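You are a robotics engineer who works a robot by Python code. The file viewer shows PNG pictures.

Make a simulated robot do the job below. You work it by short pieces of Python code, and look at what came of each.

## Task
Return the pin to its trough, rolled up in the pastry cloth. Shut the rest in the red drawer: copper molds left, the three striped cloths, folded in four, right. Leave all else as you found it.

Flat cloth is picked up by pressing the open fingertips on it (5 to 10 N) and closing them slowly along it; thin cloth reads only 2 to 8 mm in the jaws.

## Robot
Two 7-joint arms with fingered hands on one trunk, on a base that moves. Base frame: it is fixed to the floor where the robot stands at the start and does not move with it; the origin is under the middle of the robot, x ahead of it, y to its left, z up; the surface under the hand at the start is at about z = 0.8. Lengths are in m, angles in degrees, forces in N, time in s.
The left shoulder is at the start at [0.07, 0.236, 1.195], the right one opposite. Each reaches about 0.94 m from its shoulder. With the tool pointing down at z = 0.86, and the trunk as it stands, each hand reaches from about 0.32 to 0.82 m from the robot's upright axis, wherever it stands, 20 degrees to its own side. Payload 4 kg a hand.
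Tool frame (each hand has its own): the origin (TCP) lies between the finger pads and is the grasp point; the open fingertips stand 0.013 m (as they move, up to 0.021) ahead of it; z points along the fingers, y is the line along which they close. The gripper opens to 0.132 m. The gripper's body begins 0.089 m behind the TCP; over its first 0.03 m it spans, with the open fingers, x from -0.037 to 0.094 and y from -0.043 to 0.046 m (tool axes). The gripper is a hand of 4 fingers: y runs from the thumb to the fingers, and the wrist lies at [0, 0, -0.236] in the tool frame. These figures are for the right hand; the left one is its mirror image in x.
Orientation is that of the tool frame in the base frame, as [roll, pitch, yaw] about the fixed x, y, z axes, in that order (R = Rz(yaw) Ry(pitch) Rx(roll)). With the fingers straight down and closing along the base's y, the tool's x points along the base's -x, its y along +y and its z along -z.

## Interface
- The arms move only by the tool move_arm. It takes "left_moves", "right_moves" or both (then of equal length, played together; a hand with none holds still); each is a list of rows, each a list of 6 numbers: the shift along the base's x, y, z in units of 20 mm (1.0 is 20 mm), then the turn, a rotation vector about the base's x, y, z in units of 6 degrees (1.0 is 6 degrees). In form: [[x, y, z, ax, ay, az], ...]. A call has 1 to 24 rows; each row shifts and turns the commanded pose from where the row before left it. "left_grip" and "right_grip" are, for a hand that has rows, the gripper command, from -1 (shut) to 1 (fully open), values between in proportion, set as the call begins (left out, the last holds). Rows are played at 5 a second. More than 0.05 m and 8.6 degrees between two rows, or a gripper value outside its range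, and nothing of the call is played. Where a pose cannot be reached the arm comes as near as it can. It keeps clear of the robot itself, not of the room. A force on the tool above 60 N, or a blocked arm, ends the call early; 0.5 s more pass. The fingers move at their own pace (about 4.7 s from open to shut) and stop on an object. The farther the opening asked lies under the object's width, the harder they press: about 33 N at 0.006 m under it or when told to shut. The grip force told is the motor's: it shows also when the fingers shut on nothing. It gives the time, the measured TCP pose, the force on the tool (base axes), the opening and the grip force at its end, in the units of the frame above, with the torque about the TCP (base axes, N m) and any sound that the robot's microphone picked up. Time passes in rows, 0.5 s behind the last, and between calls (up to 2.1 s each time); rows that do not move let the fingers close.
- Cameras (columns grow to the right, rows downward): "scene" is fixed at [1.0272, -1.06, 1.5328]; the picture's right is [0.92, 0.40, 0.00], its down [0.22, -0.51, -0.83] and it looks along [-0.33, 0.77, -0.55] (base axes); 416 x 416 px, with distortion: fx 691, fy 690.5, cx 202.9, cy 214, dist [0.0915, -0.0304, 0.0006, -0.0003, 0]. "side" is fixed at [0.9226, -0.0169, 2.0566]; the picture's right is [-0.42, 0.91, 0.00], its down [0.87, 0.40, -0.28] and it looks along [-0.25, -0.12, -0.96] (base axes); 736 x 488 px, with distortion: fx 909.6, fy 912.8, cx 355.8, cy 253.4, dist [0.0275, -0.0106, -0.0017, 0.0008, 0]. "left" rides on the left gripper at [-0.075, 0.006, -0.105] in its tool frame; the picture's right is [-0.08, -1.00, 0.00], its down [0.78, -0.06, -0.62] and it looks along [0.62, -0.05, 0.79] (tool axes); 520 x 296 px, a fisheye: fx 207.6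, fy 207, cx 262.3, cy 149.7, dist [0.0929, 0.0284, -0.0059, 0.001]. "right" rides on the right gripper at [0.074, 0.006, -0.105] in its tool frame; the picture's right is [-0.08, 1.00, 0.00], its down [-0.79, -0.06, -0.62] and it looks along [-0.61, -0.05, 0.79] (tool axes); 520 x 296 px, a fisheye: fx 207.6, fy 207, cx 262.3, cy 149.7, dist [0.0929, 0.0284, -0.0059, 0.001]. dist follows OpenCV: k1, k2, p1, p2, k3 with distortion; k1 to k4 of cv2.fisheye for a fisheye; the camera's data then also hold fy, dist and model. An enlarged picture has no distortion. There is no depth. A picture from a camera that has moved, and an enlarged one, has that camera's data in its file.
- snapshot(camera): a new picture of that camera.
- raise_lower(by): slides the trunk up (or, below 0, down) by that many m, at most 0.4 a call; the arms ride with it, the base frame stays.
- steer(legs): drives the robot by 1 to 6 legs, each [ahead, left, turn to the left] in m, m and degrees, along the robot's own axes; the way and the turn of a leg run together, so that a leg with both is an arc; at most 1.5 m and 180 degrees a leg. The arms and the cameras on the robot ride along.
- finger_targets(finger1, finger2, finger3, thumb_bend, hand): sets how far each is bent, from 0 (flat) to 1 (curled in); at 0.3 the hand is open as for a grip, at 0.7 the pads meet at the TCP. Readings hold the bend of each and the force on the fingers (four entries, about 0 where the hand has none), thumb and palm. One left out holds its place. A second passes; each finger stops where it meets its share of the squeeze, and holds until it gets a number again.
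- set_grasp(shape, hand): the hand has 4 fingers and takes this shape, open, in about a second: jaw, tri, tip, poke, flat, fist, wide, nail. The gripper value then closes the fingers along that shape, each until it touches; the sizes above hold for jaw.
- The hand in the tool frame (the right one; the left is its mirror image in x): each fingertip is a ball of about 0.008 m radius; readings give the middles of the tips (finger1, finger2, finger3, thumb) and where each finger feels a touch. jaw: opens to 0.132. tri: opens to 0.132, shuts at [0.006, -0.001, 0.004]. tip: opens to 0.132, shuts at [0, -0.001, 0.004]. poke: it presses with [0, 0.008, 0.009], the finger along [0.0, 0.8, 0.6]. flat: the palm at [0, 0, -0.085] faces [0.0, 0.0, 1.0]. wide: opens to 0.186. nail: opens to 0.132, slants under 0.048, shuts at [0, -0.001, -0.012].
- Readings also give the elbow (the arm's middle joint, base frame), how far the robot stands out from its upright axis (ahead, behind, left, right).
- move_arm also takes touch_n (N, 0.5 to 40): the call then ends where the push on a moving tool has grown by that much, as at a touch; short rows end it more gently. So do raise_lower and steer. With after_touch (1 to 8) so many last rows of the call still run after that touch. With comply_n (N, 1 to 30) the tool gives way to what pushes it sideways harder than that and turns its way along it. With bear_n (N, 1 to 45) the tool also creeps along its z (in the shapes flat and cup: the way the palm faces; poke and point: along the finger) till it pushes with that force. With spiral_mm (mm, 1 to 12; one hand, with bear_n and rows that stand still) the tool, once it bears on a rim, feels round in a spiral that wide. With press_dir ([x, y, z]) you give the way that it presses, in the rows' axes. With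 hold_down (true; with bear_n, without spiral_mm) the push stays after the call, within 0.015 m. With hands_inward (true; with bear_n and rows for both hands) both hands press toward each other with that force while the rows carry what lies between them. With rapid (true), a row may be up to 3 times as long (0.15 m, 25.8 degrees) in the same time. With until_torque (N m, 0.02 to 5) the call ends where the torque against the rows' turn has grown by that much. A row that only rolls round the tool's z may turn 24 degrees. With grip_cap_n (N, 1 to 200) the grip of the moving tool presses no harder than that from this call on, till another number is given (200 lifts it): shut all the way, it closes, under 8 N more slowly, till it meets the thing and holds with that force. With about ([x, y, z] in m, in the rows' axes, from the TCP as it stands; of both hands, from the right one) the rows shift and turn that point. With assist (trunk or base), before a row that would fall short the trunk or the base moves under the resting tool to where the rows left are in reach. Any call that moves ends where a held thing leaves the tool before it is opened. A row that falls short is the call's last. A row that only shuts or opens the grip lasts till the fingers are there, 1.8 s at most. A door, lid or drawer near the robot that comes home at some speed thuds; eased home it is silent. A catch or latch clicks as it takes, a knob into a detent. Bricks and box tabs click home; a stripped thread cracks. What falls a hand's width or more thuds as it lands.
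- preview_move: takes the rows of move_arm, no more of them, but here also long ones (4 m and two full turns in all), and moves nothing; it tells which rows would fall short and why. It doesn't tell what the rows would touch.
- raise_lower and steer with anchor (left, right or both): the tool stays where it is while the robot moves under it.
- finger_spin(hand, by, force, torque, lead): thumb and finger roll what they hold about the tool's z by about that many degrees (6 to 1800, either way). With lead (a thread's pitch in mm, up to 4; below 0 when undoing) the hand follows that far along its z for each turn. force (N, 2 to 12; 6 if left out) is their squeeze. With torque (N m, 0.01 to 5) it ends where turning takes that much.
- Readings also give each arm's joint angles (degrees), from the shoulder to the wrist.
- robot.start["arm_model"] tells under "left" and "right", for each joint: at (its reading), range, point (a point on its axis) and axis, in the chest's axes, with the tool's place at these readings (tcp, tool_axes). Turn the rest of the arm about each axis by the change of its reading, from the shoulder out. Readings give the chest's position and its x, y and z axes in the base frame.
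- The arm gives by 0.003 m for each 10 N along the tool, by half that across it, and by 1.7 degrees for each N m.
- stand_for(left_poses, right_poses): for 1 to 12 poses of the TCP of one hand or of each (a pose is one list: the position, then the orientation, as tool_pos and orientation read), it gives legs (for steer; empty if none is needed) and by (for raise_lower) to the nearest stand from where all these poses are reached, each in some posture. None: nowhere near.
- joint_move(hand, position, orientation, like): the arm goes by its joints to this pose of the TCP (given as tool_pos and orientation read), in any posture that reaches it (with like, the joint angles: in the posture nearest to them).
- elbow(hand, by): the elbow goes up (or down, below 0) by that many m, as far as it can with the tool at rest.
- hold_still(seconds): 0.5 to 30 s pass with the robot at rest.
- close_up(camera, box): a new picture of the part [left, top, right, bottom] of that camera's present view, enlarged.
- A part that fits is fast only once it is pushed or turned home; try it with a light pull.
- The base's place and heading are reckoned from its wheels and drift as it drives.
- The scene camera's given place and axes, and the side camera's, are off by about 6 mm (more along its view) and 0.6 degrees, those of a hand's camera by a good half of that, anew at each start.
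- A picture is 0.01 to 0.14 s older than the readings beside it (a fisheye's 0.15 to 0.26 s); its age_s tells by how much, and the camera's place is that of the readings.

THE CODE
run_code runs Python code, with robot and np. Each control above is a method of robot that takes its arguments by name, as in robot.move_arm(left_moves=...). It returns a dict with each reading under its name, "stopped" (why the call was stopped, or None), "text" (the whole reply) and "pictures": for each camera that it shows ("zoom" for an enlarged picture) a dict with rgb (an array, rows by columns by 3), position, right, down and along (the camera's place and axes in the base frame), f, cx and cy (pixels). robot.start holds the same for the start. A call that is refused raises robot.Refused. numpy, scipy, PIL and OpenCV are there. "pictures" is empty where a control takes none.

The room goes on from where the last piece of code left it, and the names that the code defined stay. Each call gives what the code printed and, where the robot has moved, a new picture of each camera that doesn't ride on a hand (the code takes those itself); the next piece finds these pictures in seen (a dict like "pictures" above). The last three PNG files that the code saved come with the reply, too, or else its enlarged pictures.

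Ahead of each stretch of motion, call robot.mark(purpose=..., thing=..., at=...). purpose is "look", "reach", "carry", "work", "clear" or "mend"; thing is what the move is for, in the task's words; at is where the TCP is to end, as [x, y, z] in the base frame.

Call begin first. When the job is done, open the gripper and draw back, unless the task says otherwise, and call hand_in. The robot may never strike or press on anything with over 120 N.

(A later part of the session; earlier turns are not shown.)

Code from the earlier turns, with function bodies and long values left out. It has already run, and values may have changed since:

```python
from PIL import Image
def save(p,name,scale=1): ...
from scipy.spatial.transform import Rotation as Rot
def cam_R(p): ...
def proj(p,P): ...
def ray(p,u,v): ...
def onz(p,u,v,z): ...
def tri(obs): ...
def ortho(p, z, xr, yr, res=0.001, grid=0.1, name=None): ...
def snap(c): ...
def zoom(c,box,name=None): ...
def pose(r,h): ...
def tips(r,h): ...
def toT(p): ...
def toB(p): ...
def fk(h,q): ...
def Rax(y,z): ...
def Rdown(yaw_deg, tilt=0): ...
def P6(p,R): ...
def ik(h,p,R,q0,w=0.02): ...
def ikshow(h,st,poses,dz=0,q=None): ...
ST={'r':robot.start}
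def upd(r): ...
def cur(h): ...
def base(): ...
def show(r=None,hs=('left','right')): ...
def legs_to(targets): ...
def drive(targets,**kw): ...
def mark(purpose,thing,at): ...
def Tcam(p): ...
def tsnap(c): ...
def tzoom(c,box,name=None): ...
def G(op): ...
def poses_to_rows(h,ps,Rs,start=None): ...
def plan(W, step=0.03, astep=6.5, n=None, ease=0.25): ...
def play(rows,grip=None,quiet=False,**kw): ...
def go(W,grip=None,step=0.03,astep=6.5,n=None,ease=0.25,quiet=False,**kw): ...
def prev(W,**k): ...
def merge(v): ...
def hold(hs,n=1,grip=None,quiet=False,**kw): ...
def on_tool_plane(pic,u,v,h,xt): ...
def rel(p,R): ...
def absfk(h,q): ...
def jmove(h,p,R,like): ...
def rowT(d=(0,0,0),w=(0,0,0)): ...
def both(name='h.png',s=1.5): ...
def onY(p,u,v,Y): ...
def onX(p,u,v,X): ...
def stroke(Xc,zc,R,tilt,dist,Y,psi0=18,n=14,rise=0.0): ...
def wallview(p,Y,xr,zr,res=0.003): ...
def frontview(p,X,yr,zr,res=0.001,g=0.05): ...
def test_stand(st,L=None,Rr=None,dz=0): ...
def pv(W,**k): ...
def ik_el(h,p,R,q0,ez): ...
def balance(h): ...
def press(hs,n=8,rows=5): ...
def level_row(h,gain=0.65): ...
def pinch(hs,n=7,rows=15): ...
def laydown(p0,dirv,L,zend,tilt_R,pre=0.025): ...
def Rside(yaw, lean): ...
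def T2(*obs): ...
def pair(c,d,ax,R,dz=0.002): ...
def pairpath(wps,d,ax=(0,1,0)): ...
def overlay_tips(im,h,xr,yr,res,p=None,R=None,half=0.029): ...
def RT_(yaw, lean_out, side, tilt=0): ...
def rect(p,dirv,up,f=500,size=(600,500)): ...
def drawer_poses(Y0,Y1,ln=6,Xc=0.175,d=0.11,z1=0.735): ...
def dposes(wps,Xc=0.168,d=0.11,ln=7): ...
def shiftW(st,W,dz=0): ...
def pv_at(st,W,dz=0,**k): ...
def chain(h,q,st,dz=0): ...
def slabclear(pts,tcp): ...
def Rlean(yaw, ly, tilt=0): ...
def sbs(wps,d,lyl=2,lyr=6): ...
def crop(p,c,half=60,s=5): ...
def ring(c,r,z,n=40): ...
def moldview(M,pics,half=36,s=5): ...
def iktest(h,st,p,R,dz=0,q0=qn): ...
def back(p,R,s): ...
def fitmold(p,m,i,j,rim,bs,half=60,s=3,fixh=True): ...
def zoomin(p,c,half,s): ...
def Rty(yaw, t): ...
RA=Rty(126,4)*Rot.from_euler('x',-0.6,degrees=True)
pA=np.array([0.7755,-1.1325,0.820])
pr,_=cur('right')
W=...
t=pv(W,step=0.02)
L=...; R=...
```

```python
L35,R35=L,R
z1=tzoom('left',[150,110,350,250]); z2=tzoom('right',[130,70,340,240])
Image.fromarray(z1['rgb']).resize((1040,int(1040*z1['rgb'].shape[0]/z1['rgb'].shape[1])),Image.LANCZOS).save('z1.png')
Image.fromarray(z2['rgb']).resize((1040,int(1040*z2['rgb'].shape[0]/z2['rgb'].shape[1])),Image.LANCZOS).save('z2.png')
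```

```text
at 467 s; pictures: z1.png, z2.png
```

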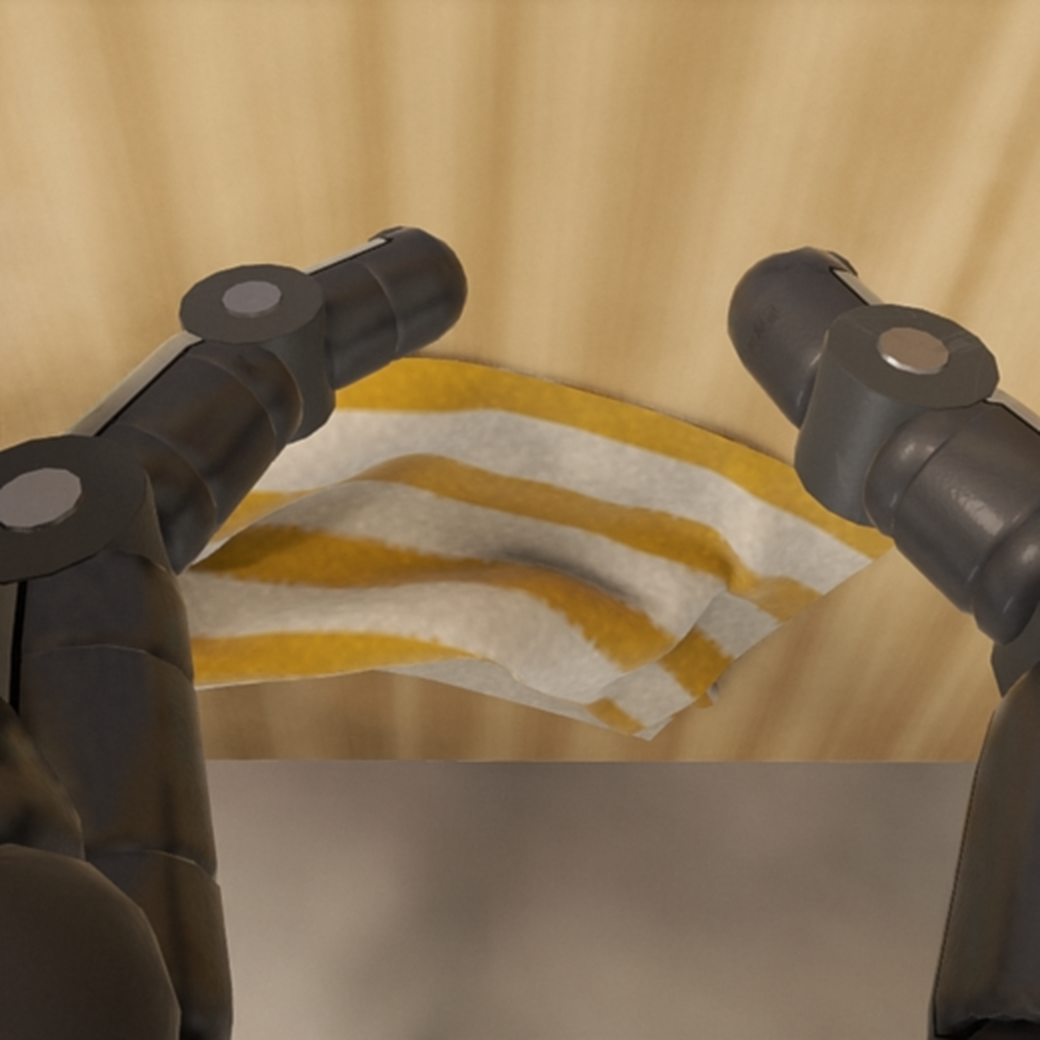

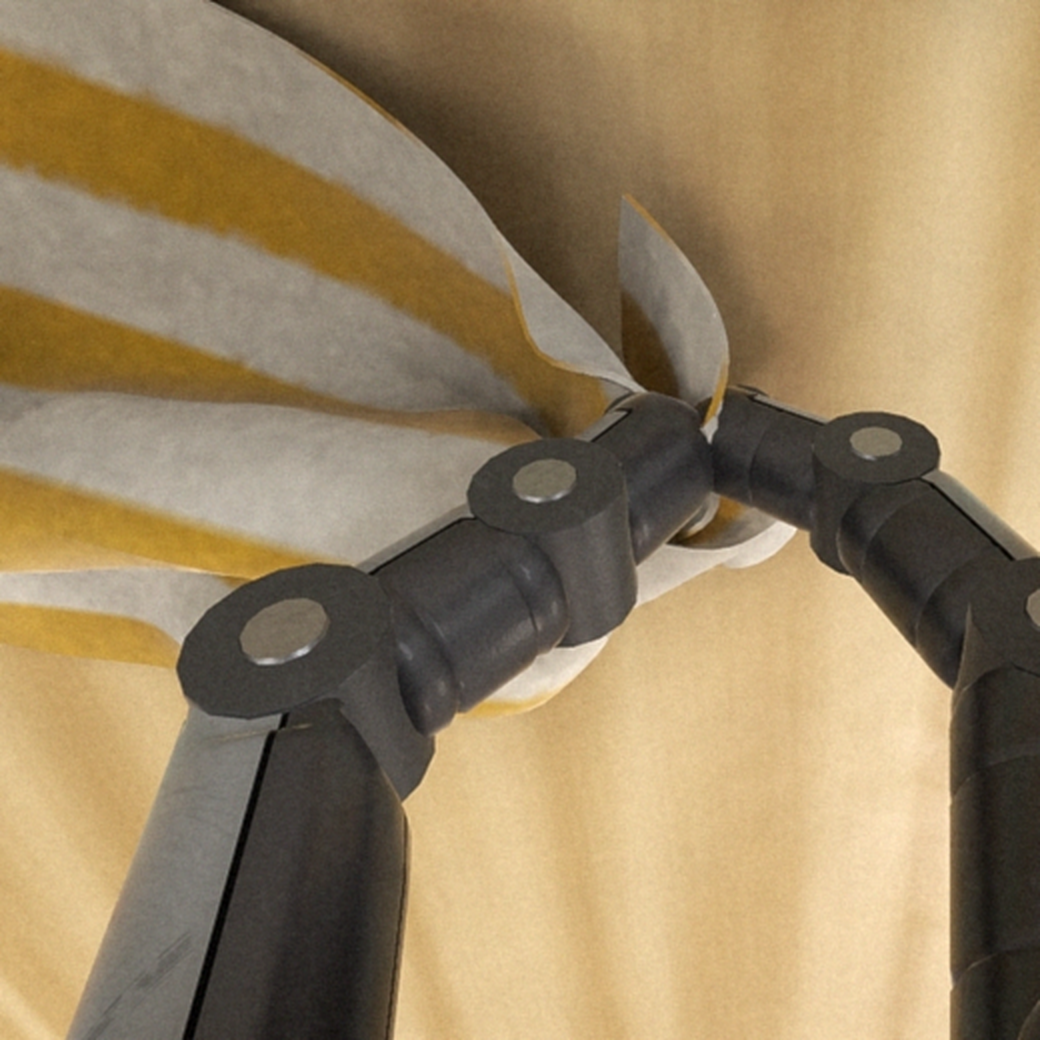

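```python
mark('reach','yellow striped cloth',(0.5,-0.97,0.82))
W={'left':[((0.505,-0.905,0.915),Rdown(180,0))]}
t=pv(W); print(t)
if 'every' in t[1]:
    r=go(W,step=0.025,grip={'left':G(0.05)})
    L,R=both(); L36=L
    z1=tzoom('left',[170,90,350,270])
    Image.fromarray(z1['rgb']).resize((1040,1040),Image.LANCZOS).save('z1.png')
    a=ortho(L,0.805,(0.35,0.8),(-1.25,-0.85),res=0.0006,grid=0.05,name='o.png')
```

```text
(5, 'every row is in reach')
t 468.3 stopped None base [ 0.0478 -0.8839 -0.6   ] chest z 1.2001
  left [ 0.5045 -0.9056  0.915 ] y [-1. -0. -0.] z [ 0.    0.01 -1.  ] F [0.6 0.5 0. ] gap 0.049 gf 0.1 ff [0.0, 0.0, 0.1, 0.0, 0.0, 0.0] 
     q [117.0, 5.0, -116.5, 104.7, -60.7, 19.9, 9.2]
at 468 s; pictures: scene, side, h.png, z1.png, o.png
```

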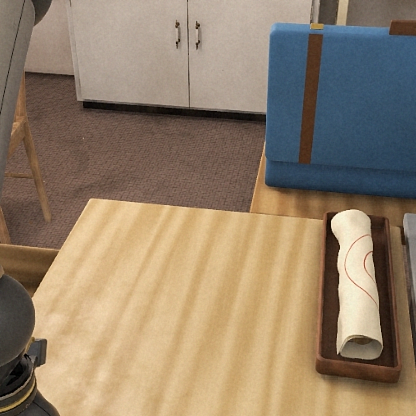

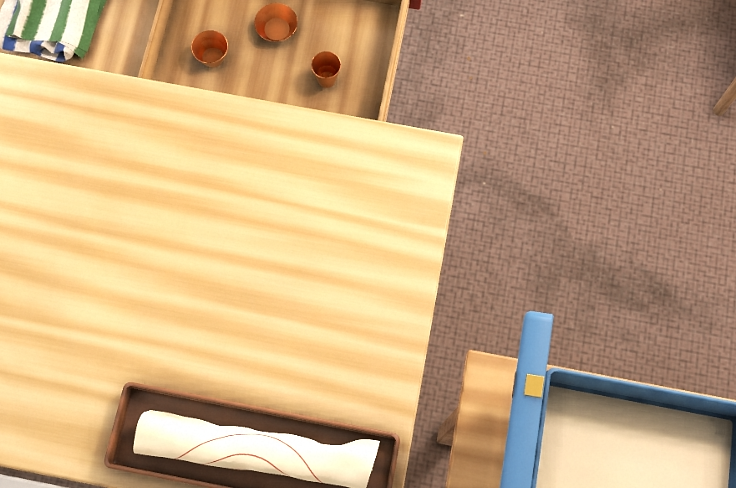

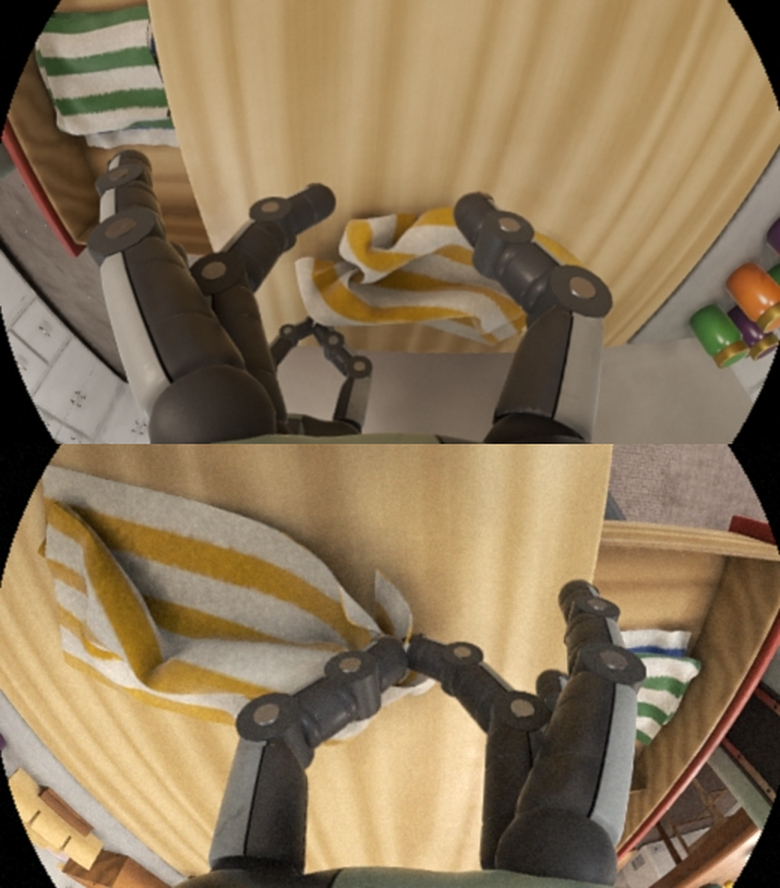

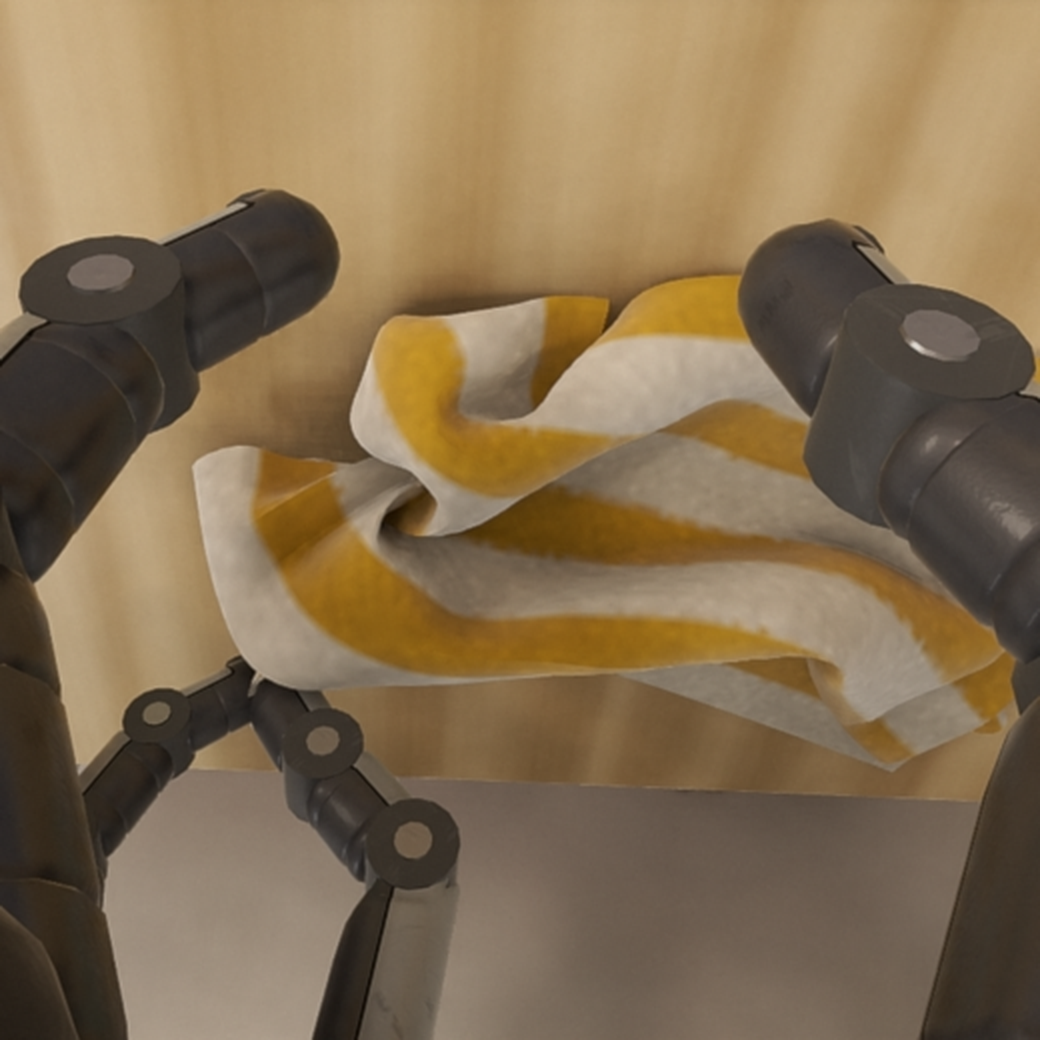

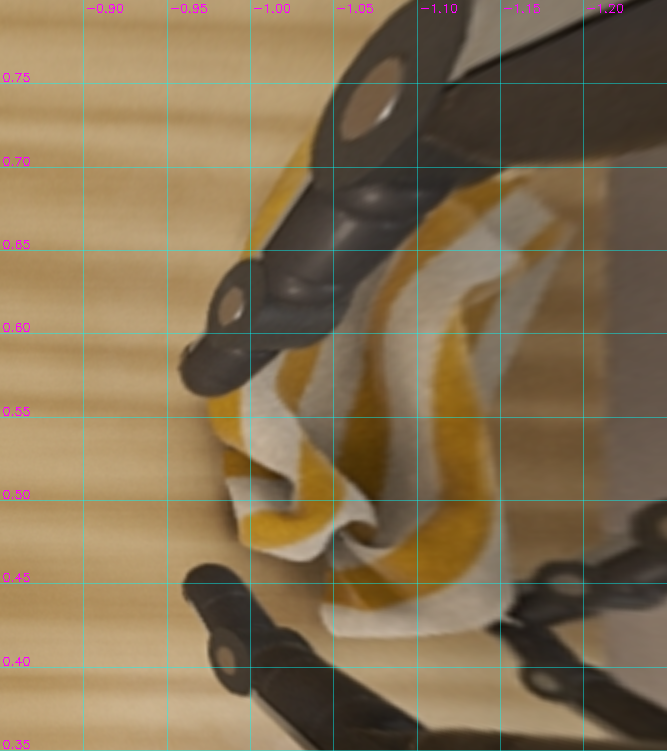

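```python
zD=z1
print(onz(z1,610/2,298/2,0.801),onz(z1,545/2,298/2,0.803),onz(z1,445/2,317/2,0.812))
RD=Rty(100,0)*Rot.from_euler('x',-1.5,degrees=True)
def tcp_for_thumb(p,R,op): return np.array(p)+R.apply([0,(op+0.018)/2+0.001,0])*[1,1,0]
pD=tcp_for_thumb((0.503,-0.991,0.85),RD,0.03)
W={'left':[((0.502,-0.935,0.895),Rdown(140)),(pD,RD)],'right':[((0.45,-1.08,0.868),Rlean(180,-5)),((0.45,-1.08,0.868),Rlean(180,-9))]}
t=pv({h:w+[(np.array(w[-1][0])-[0,0,0.037*(h=='left')],None)] for h,w in W.items()},astep=8); print(t,pD)
q,e,a=ik('right',*rel(*W['right'][-1]),ST['r']['right_joint angles']); p_,_,pts=absfk('right',q); print(slabclear(pts,p_))
if 'every' in t[1]:
    r=go(W,astep=8,grip={'left':G(0.03)})
    L,R=both(); L37=L
    z1=tzoom('left',[170,50,350,230])
    Image.fromarray(z1['rgb']).resize((1040,1040),Image.LANCZOS).save('z1.png')
    a=ortho(z1,0.802,(0.42,0.60),(-1.08,-0.90),res=0.0003,grid=0.02); b=ortho(zD,0.802,(0.42,0.60),(-1.08,-0.90),res=0.0003,grid=0.02)
    Image.fromarray(np.hstack([a,b])).save('o.png')
```

```text
[ 0.5313 -0.9872  0.801 ] [ 0.5146 -0.9871  0.803 ] [ 0.4898 -0.9883  0.812 ]
(13, 'every row is in reach') [ 0.4987 -0.9664  0.85  ]
0.11611025190749229
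t 471.1 stopped None base [ 0.0478 -0.8839 -0.6   ] chest z 1.1996
  left [ 0.4987 -0.9666  0.8499] y [-0.17  0.99  0.03] z [-0.01  0.03 -1.  ] F [0.4 0.4 0.5] gap 0.0304 gf 0.1 ff [0.0, 0.1, 0.1, 0.1, 0.0, 0.0] 
     q [113.5, -9.5, -124.3, 94.3, -51.7, 20.9, -66.4]
  right [ 0.4494 -1.0803  0.8678] y [-1.    0.   -0.01] z [ 0.01  0.16 -0.99] F [ 0.2  0.1 -0.1] gap 0.0008 gf 33.4 ff [0.0, 0.0, 0.0, 0.1, 0.0, 0.0] 
     q [109.7, 51.4, -118.8, 130.2, -63.4, 2.7, -14.4]
at 471 s; pictures: scene, side, h.png, z1.png, o.png
```

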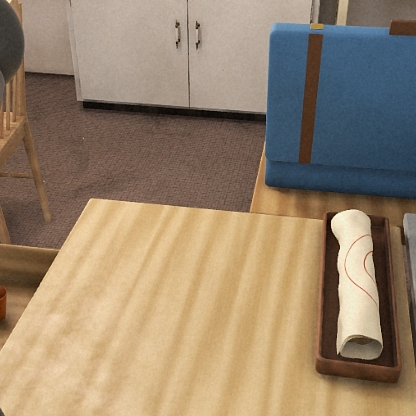

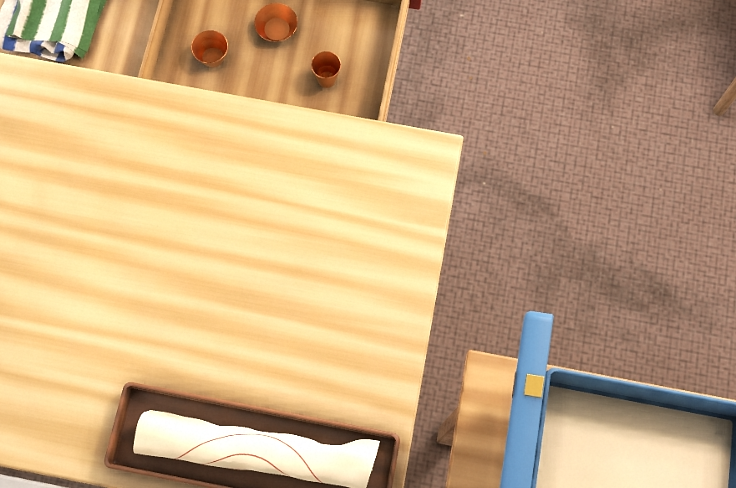

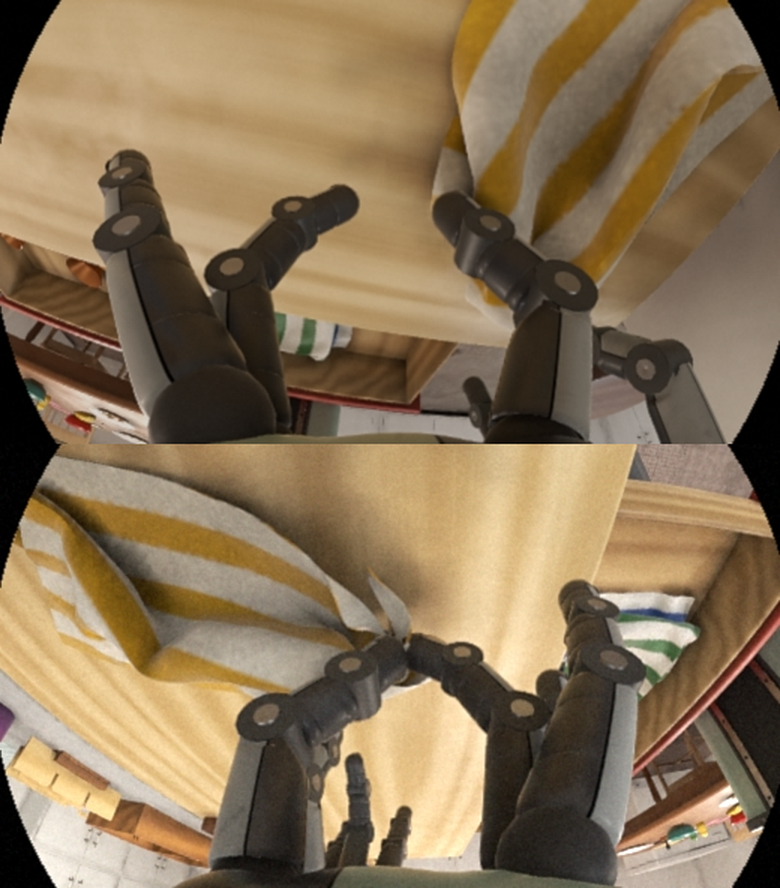

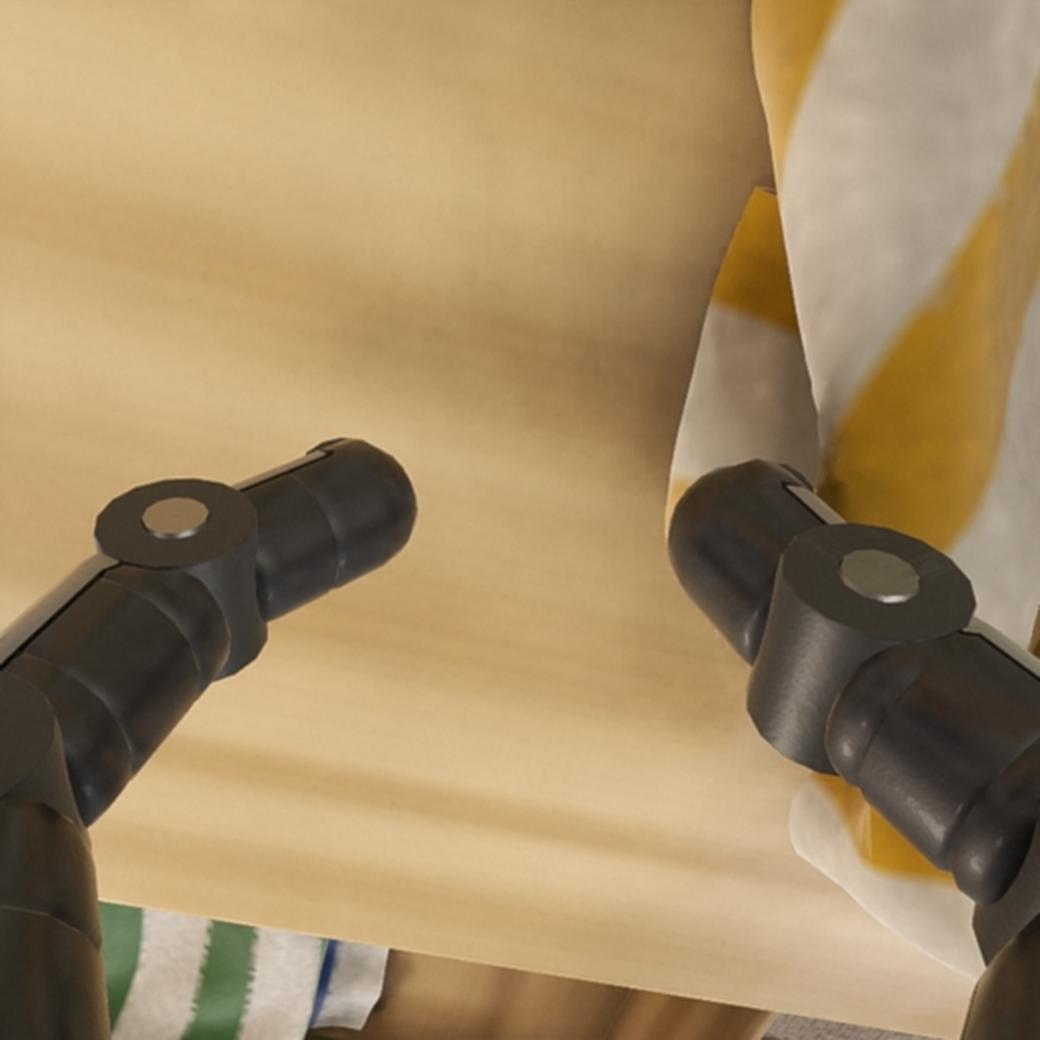

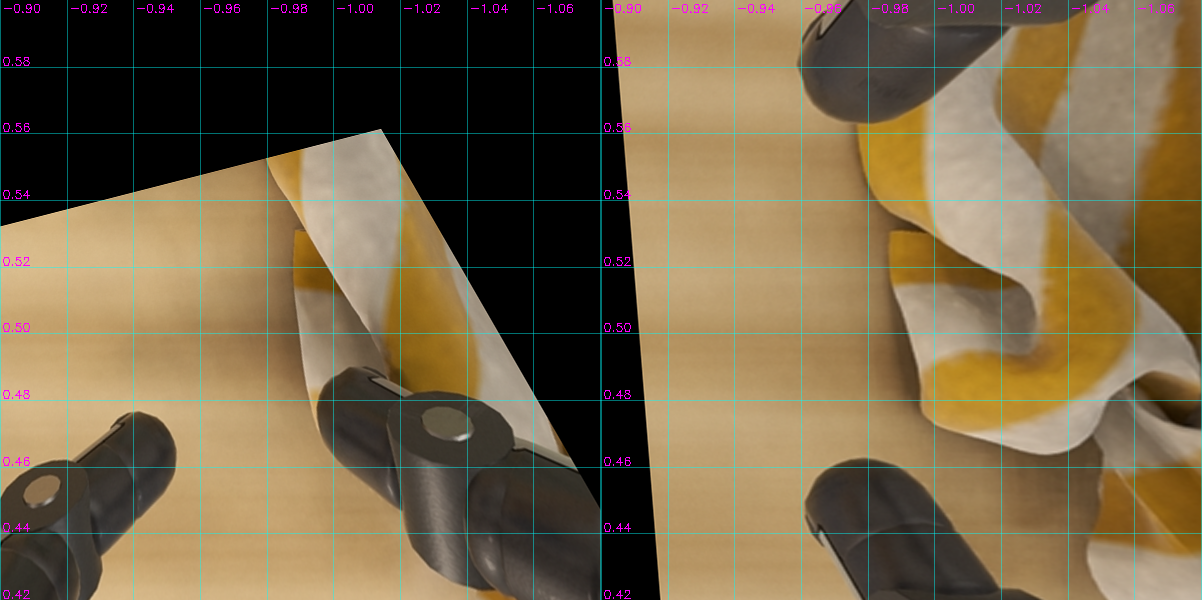

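```python
mark('work','yellow striped cloth',(0.47,-0.93,0.813))
pD=tcp_for_thumb((0.501,-0.996,0.817),RD,0.03)
r=go({'left':[(pD,RD)]},step=0.014,quiet=True)
r=press(('left',),n=5,rows=4)
u=np.array([np.cos(np.radians(120)),np.sin(np.radians(120)),0])
z0=tzoom('left',[170,50,350,230],'z0.png')
r=play({'left':[rowT(u*0.008)]*6},bear_n=4)
z1=tzoom('left',[170,50,350,230],'z1.png'); L,R=both()
```

```text
left [ 0.4966 -0.9714  0.813 ] balance,F,xoff [-1.38   6.111  0.009]
t 476.0 stopped None base [ 0.0478 -0.8839 -0.6   ] chest z 1.1997
  left [ 0.4727 -0.9293  0.8129] y [-0.18  0.98  0.03] z [-0.01  0.03 -1.  ] F [ 0.9 -0.4  2.5] gap 0.0304 gf 0.1 ff [0.0, 0.0, 0.0, 0.0, 0.1, 0.0] 
     q [108.2, -3.9, -124.2, 102.0, -53.3, 11.6, -65.5]
at 476 s; pictures: scene, side, z0.png, z1.png, h.png
```

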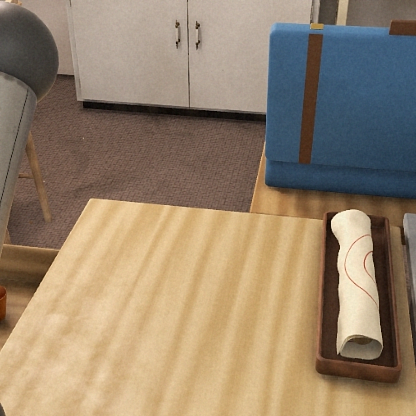

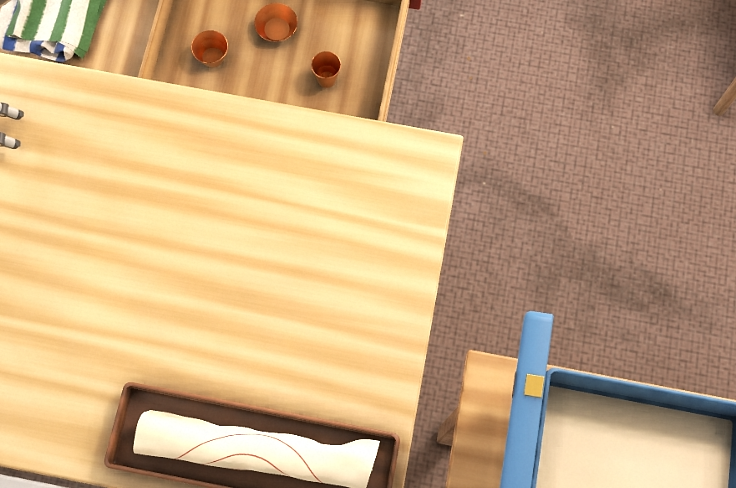

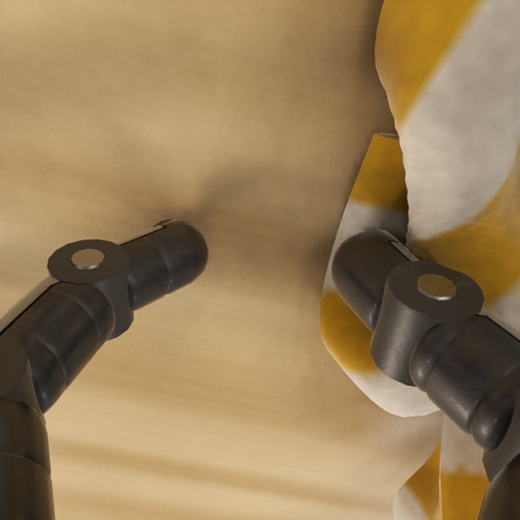

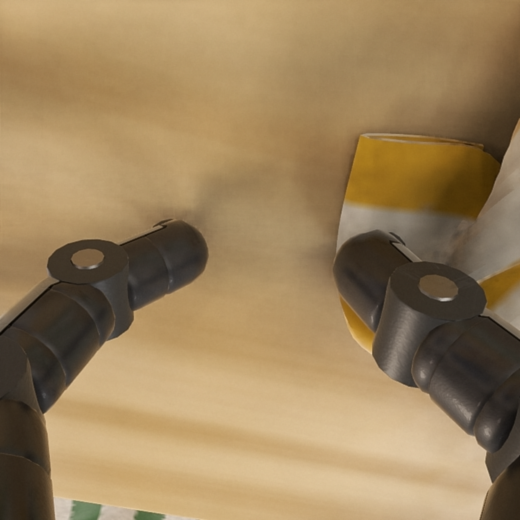

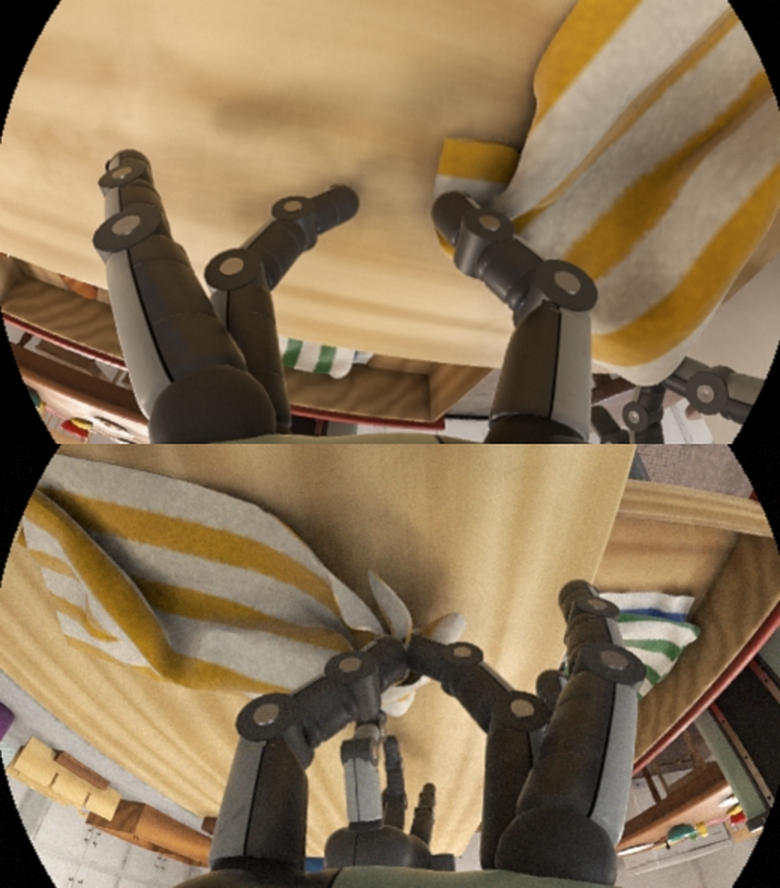

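```python
a=ortho(z1,0.801,(0.43,0.55),(-1.04,-0.90),res=0.0002,grid=0.02,name='o.png')
for uv in [(360,134),(485,147),(500,165),(342,202),(475,220)]: print(onz(z1,*uv,0.801))
print(tips(ST['r'],'left'))
```

```text
[ 0.5052 -0.9417  0.801 ]
[ 0.5097 -0.9696  0.801 ]
[ 0.5067 -0.975   0.801 ]
[ 0.4881 -0.9436  0.801 ]
[ 0.4921 -0.9765  0.801 ]
[[ 0.6555 -0.6927  0.8278]
 [ 0.6662 -0.7735  0.8084]
 [ 0.6132 -0.7095  0.827 ]
 [ 0.6856 -0.8169  0.8086]]
at 476 s; pictures: o.png
```

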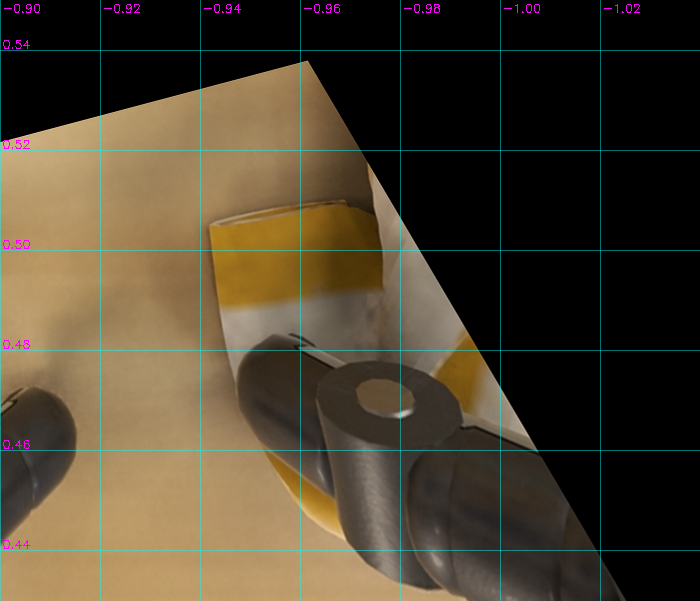

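```python
p0,R0=cur('left'); th=p0+R0.apply([0,-0.025,0])*[1,1,0]
N=10; rows=[]; prev=p0.copy()
u=np.array([np.cos(np.radians(152)),np.sin(np.radians(152)),0])
for i in range(1,N+1):
    Rz=Rot.from_euler('z',4.5*i,degrees=True)
    p=th+u*0.075*i/N+Rz.apply(p0-th)
    rows.append(rowT(p-prev,(0,0,4.5))); prev=p
print(prev, robot.preview_move(left_moves=rows)['text'][:200])
r=play({'left':rows},bear_n=4)
z1=tzoom('left',[170,40,380,230],'z1.png'); L,R=both()
a=ortho(L,0.801,(0.33,0.75),(-1.2,-0.82),res=0.0006,grid=0.05,name='o.png')
```

```text
[ 0.3904 -0.9044  0.8129] every row is in reach
left fingertips at the last pose, as now bent (base frame): [[0.503, -0.731, 0.826], [0.568, -0.781, 0.807], [0.486, -0.774, 0.826], [0.613, -0.798, 0.808]]
t 478.8 stopped None base [ 0.0478 -0.8839 -0.6   ] chest z 1.1998
  left [ 0.3911 -0.9051  0.8133] y [-0.82  0.57  0.02] z [-0.02  0.01 -1.  ] F [0.8 0.1 5.1] gap 0.0293 gf 0.0 ff [0.0, 0.0, 0.0, 0.1, 0.0, 0.1] 
     q [103.0, 1.9, -116.5, 117.8, -61.2, 0.9, -11.3]
at 481 s; pictures: scene, side, z1.png, h.png, o.png
```

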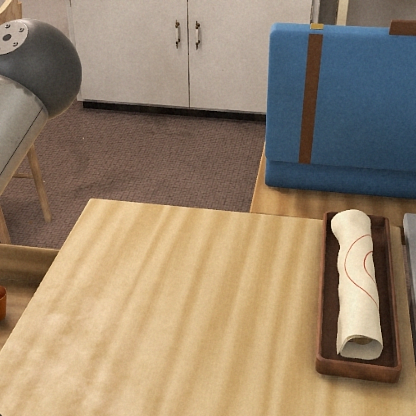

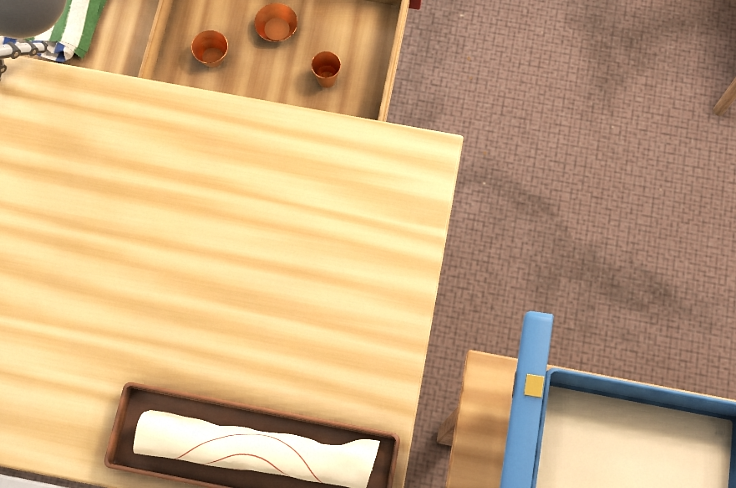

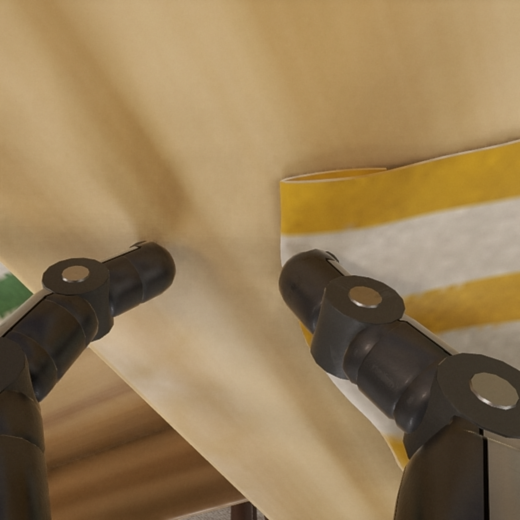

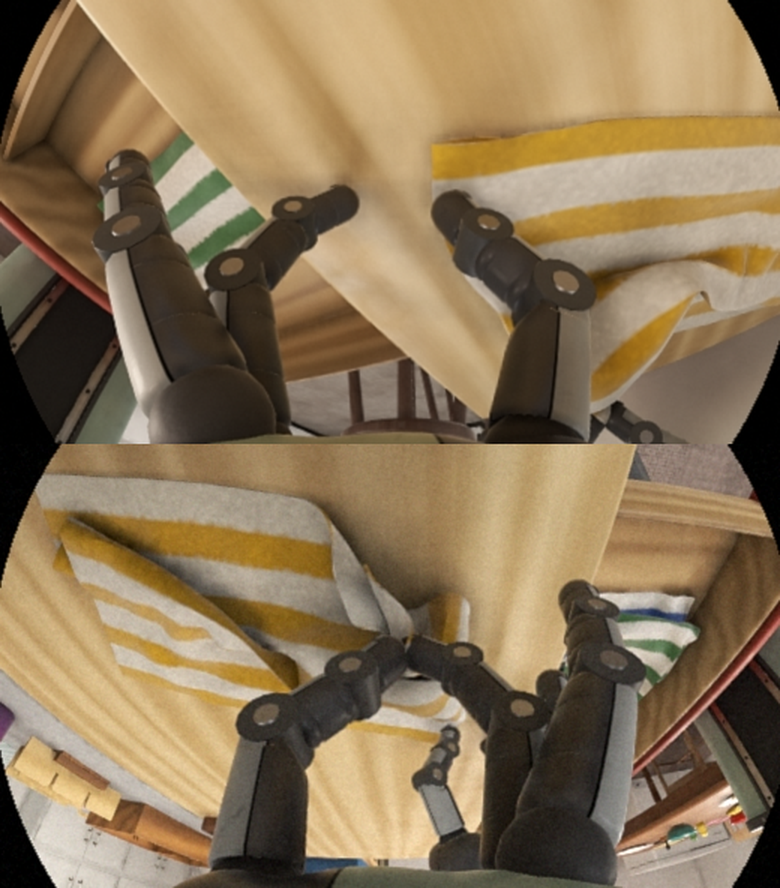

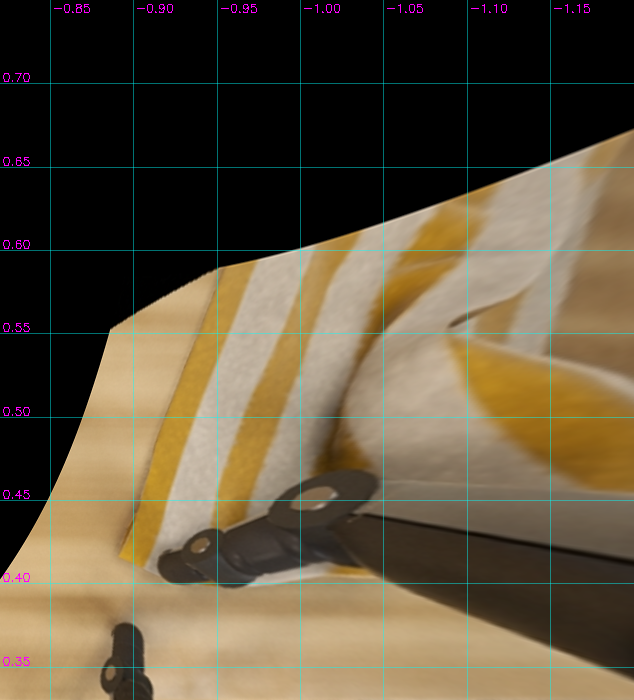

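```python
mark('reach','yellow striped cloth',(0.436,-0.916,0.813))
p0,R0=cur('left'); RD2=Rdown(162,-0.3)
W={'left':[(p0+[0.004,-0.001,0.013],None),((0.430,-0.914,0.829),RD2),((0.436,-0.916,0.817),RD2)]}
t=pv(W); print(t)
r=go(W,step=0.016,quiet=True)
r=press(('left',),n=7)
z0=tzoom('left',[170,40,380,230],'z0.png')
```

```text
(4, 'every row is in reach')
left [ 0.436  -0.9161  0.8124] balance,F,xoff [-0.635  7.4    0.003]
at 485 s; pictures: scene, side, z0.png
```

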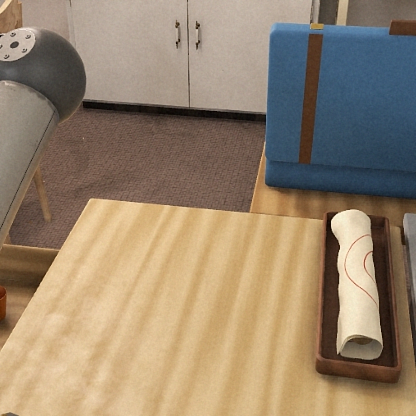

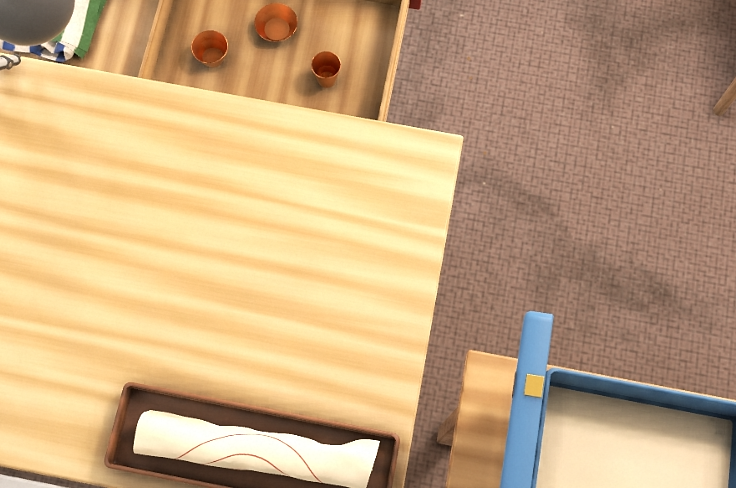

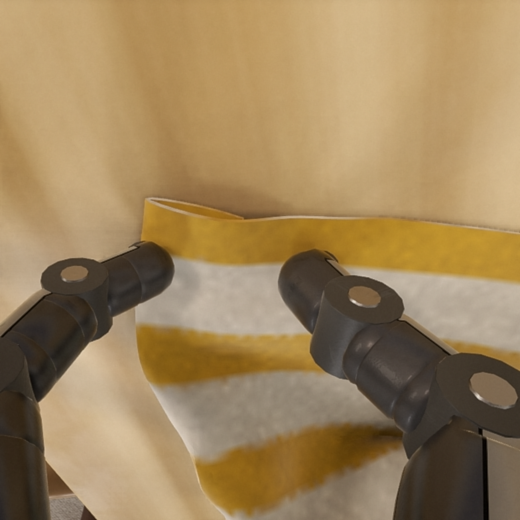

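```python
r=pinch(('left',),n=7,rows=10)
z0=tzoom('left',[170,40,380,230],'z0.png'); L,R=both()
```

```text
t 490.0 stopped None base [ 0.0478 -0.8839 -0.6   ] chest z 1.1997
  left [ 0.436  -0.9159  0.8123] y [-0.95  0.31  0.01] z [-0.01 -0.   -1.  ] F [ 0.7 -0.7  5.5] gap 0.0008 gf 8.1 ff [0.0, 0.0, 0.0, 0.0, 0.0, 0.1] 
     q [101.3, 2.9, -115.6, 109.9, -62.5, 2.6, -2.8]
left [0.14, 0.7, 0.13, 0.69] [[-0.0228, 0.0902, -0.0019], [-0.0004, 0.0083, 0.0053], [0.0223, 0.0912, -0.0026], [0.0005, -0.0099, 0.0031]]
at 492 s; pictures: scene, side, z0.png, h.png
```

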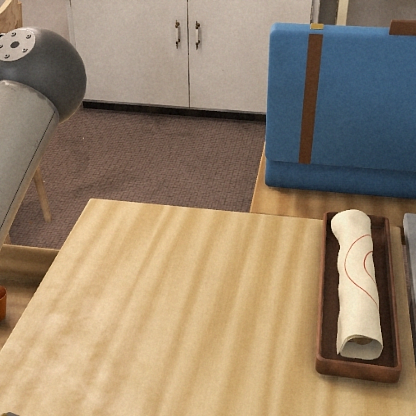

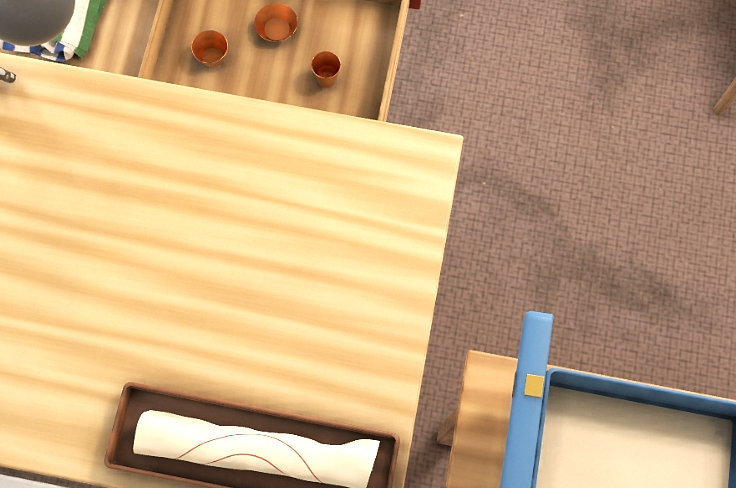

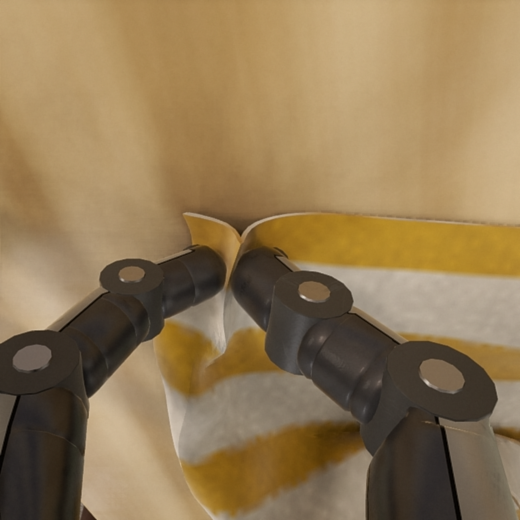

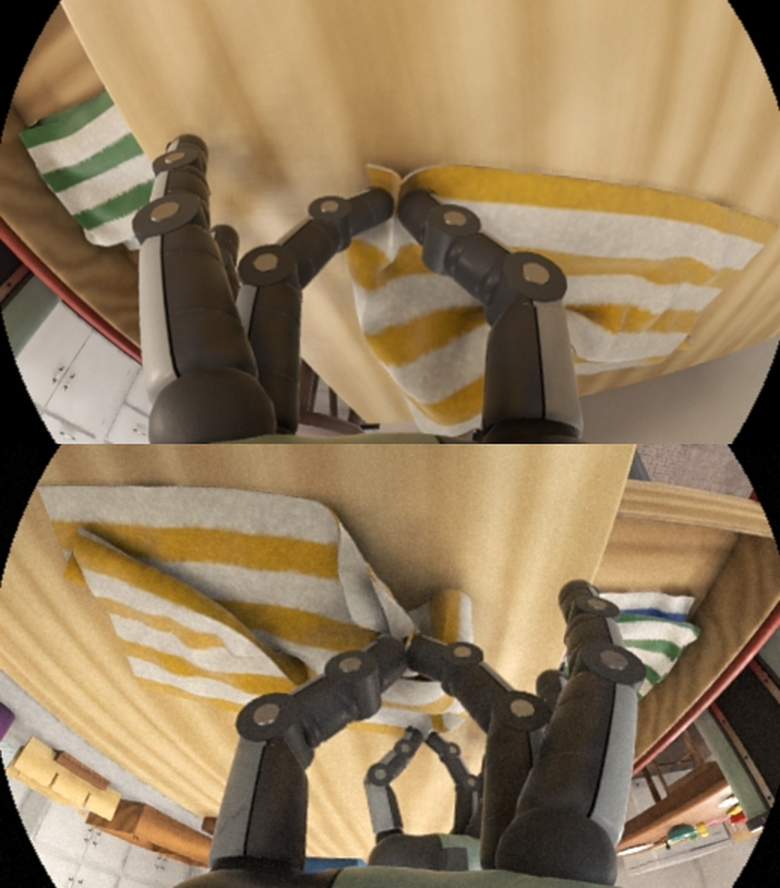

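```python
def cw(wps):
    Lw=[];Rw=[]
    for X,Y,z,d,tl,dz in wps:
        Lw.append(((X,Y+d/2,z-dz/2),Rdown(180,tl))); Rw.append(((X,Y-d/2,z+dz/2),Rdown(180,tl)))
    return {'left':Lw,'right':Rw}
for tl in (20,30,40):
    W=cw([(0.50,-0.95,0.99,0.21,tl*0.4,0.02),(0.66,-0.86,1.14,0.23,tl,0.02),(0.76,-0.85,1.135,0.26,tl,0.02),(0.60,-0.85,0.97,0.26,tl*0.4,0.01),(0.45,-0.85,0.83,0.26,0,0),(0.41,-0.85,0.825,0.26,-2,0)])
    W['left'].insert(0,((0.44,-0.905,0.865),Rdown(168,0))); W['right'].insert(0,((0.452,-1.078,0.888),Rlean(180,-7)))
    print(tl,pv(W,step=0.045))
```

```text
20 (30, 'every row is in reach')
30 (30, 'every row is in reach')
40 (30, 'every row is in reach')
at 495 s; pictures: scene, side
```

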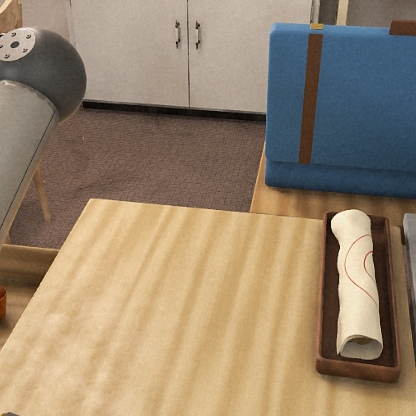

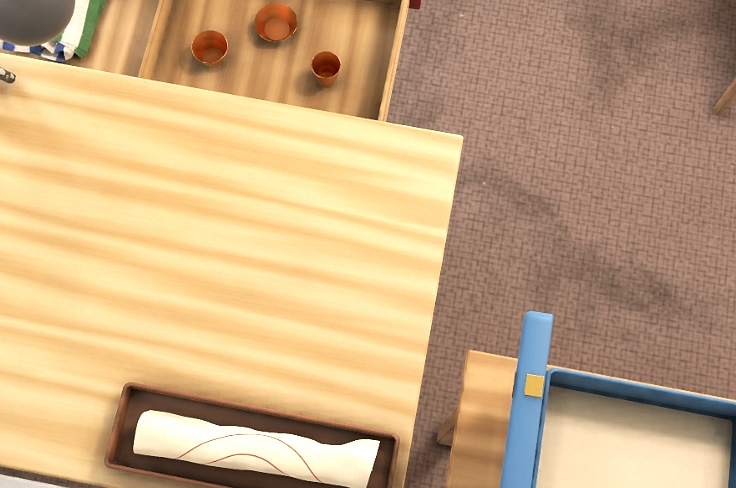

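```python
mark('work','yellow striped cloth',(0.72,-0.72,1.14))
W=cw([(0.49,-0.96,0.99,0.205,9,0.022),(0.60,-0.89,1.125,0.22,20,0.022),(0.72,-0.85,1.15,0.225,22,0.022)])
W['left'].insert(0,((0.44,-0.905,0.865),Rdown(168,0))); W['right'].insert(0,((0.452,-1.078,0.888),Rlean(180,-7)))
t=pv(W,step=0.024); print(t)
r=go(W,step=0.024,grip={'left':-1,'right':-1},grip_cap_n=200)
if not r['stopped']:
    r=play({'left':[rowT((0,0.0025,0))]*10,'right':[rowT((0,-0.0025,0))]*10},touch_n=1.5)
L,R=both()
```

```text
(25, 'every row is in reach')
t 503.2 stopped None base [ 0.0478 -0.8839 -0.6   ] chest z 1.1943
  left [ 0.7203 -0.7369  1.1355] y [-0.93 -0.   -0.37] z [ 0.37  0.   -0.93] F [ 0.   0.2 -0.5] gap 0.0004 gf 33.3 ff [0.0, 0.0, 0.0, 0.1, 0.1, 0.0] 
     q [134.4, 20.0, -122.2, 82.2, -68.9, 23.6, -28.8]
  right [ 0.7213 -0.9615  1.1602] y [-0.93  0.   -0.37] z [ 0.37  0.   -0.93] F [ 0.1  0.5 -0.1] gap 0.0008 gf 32.9 ff [0.0, 0.0, 0.0, 0.1, 0.0, 0.1] 
     q [134.9, 8.1, -121.8, 72.8, -69.1, 30.1, -26.3]
t 506.0 stopped stopped in row 9 (left hand): the force on the tool changed by as much as was asked; the commanded pose now lies on the row's line, as far along as the tool got base [ 0.0478 -0.8839 -0.6   ] chest z 1.1943
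  left [ 0.7206 -0.7193  1.1359] y [-0.93  0.   -0.37] z [ 0.37  0.   -0.93] F [ 0.4 -1.  -0.3] gap 0.0004 gf 32.4 ff [0.0, 0.0, 0.1, 0.0, 0.1, 0.0] 
     q [134.7, 22.1, -122.8, 82.8, -69.0, 23.3, -30.5]
  right [ 0.7213 -0.9806  1.1601] y [-0.93  0.   -0.37] z [ 0.37  0.   -0.93] F [ 0.3  1.3 -0.2] gap 0.0008 gf 32.9 ff [0.0, 0.0, 0.1, 0.0, 0.0, 0.0] 
     q [135.2, 10.7, -122.1, 74.6, -69.0, 29.4, -27.3]
at 507 s; pictures: scene, side, h.png
```

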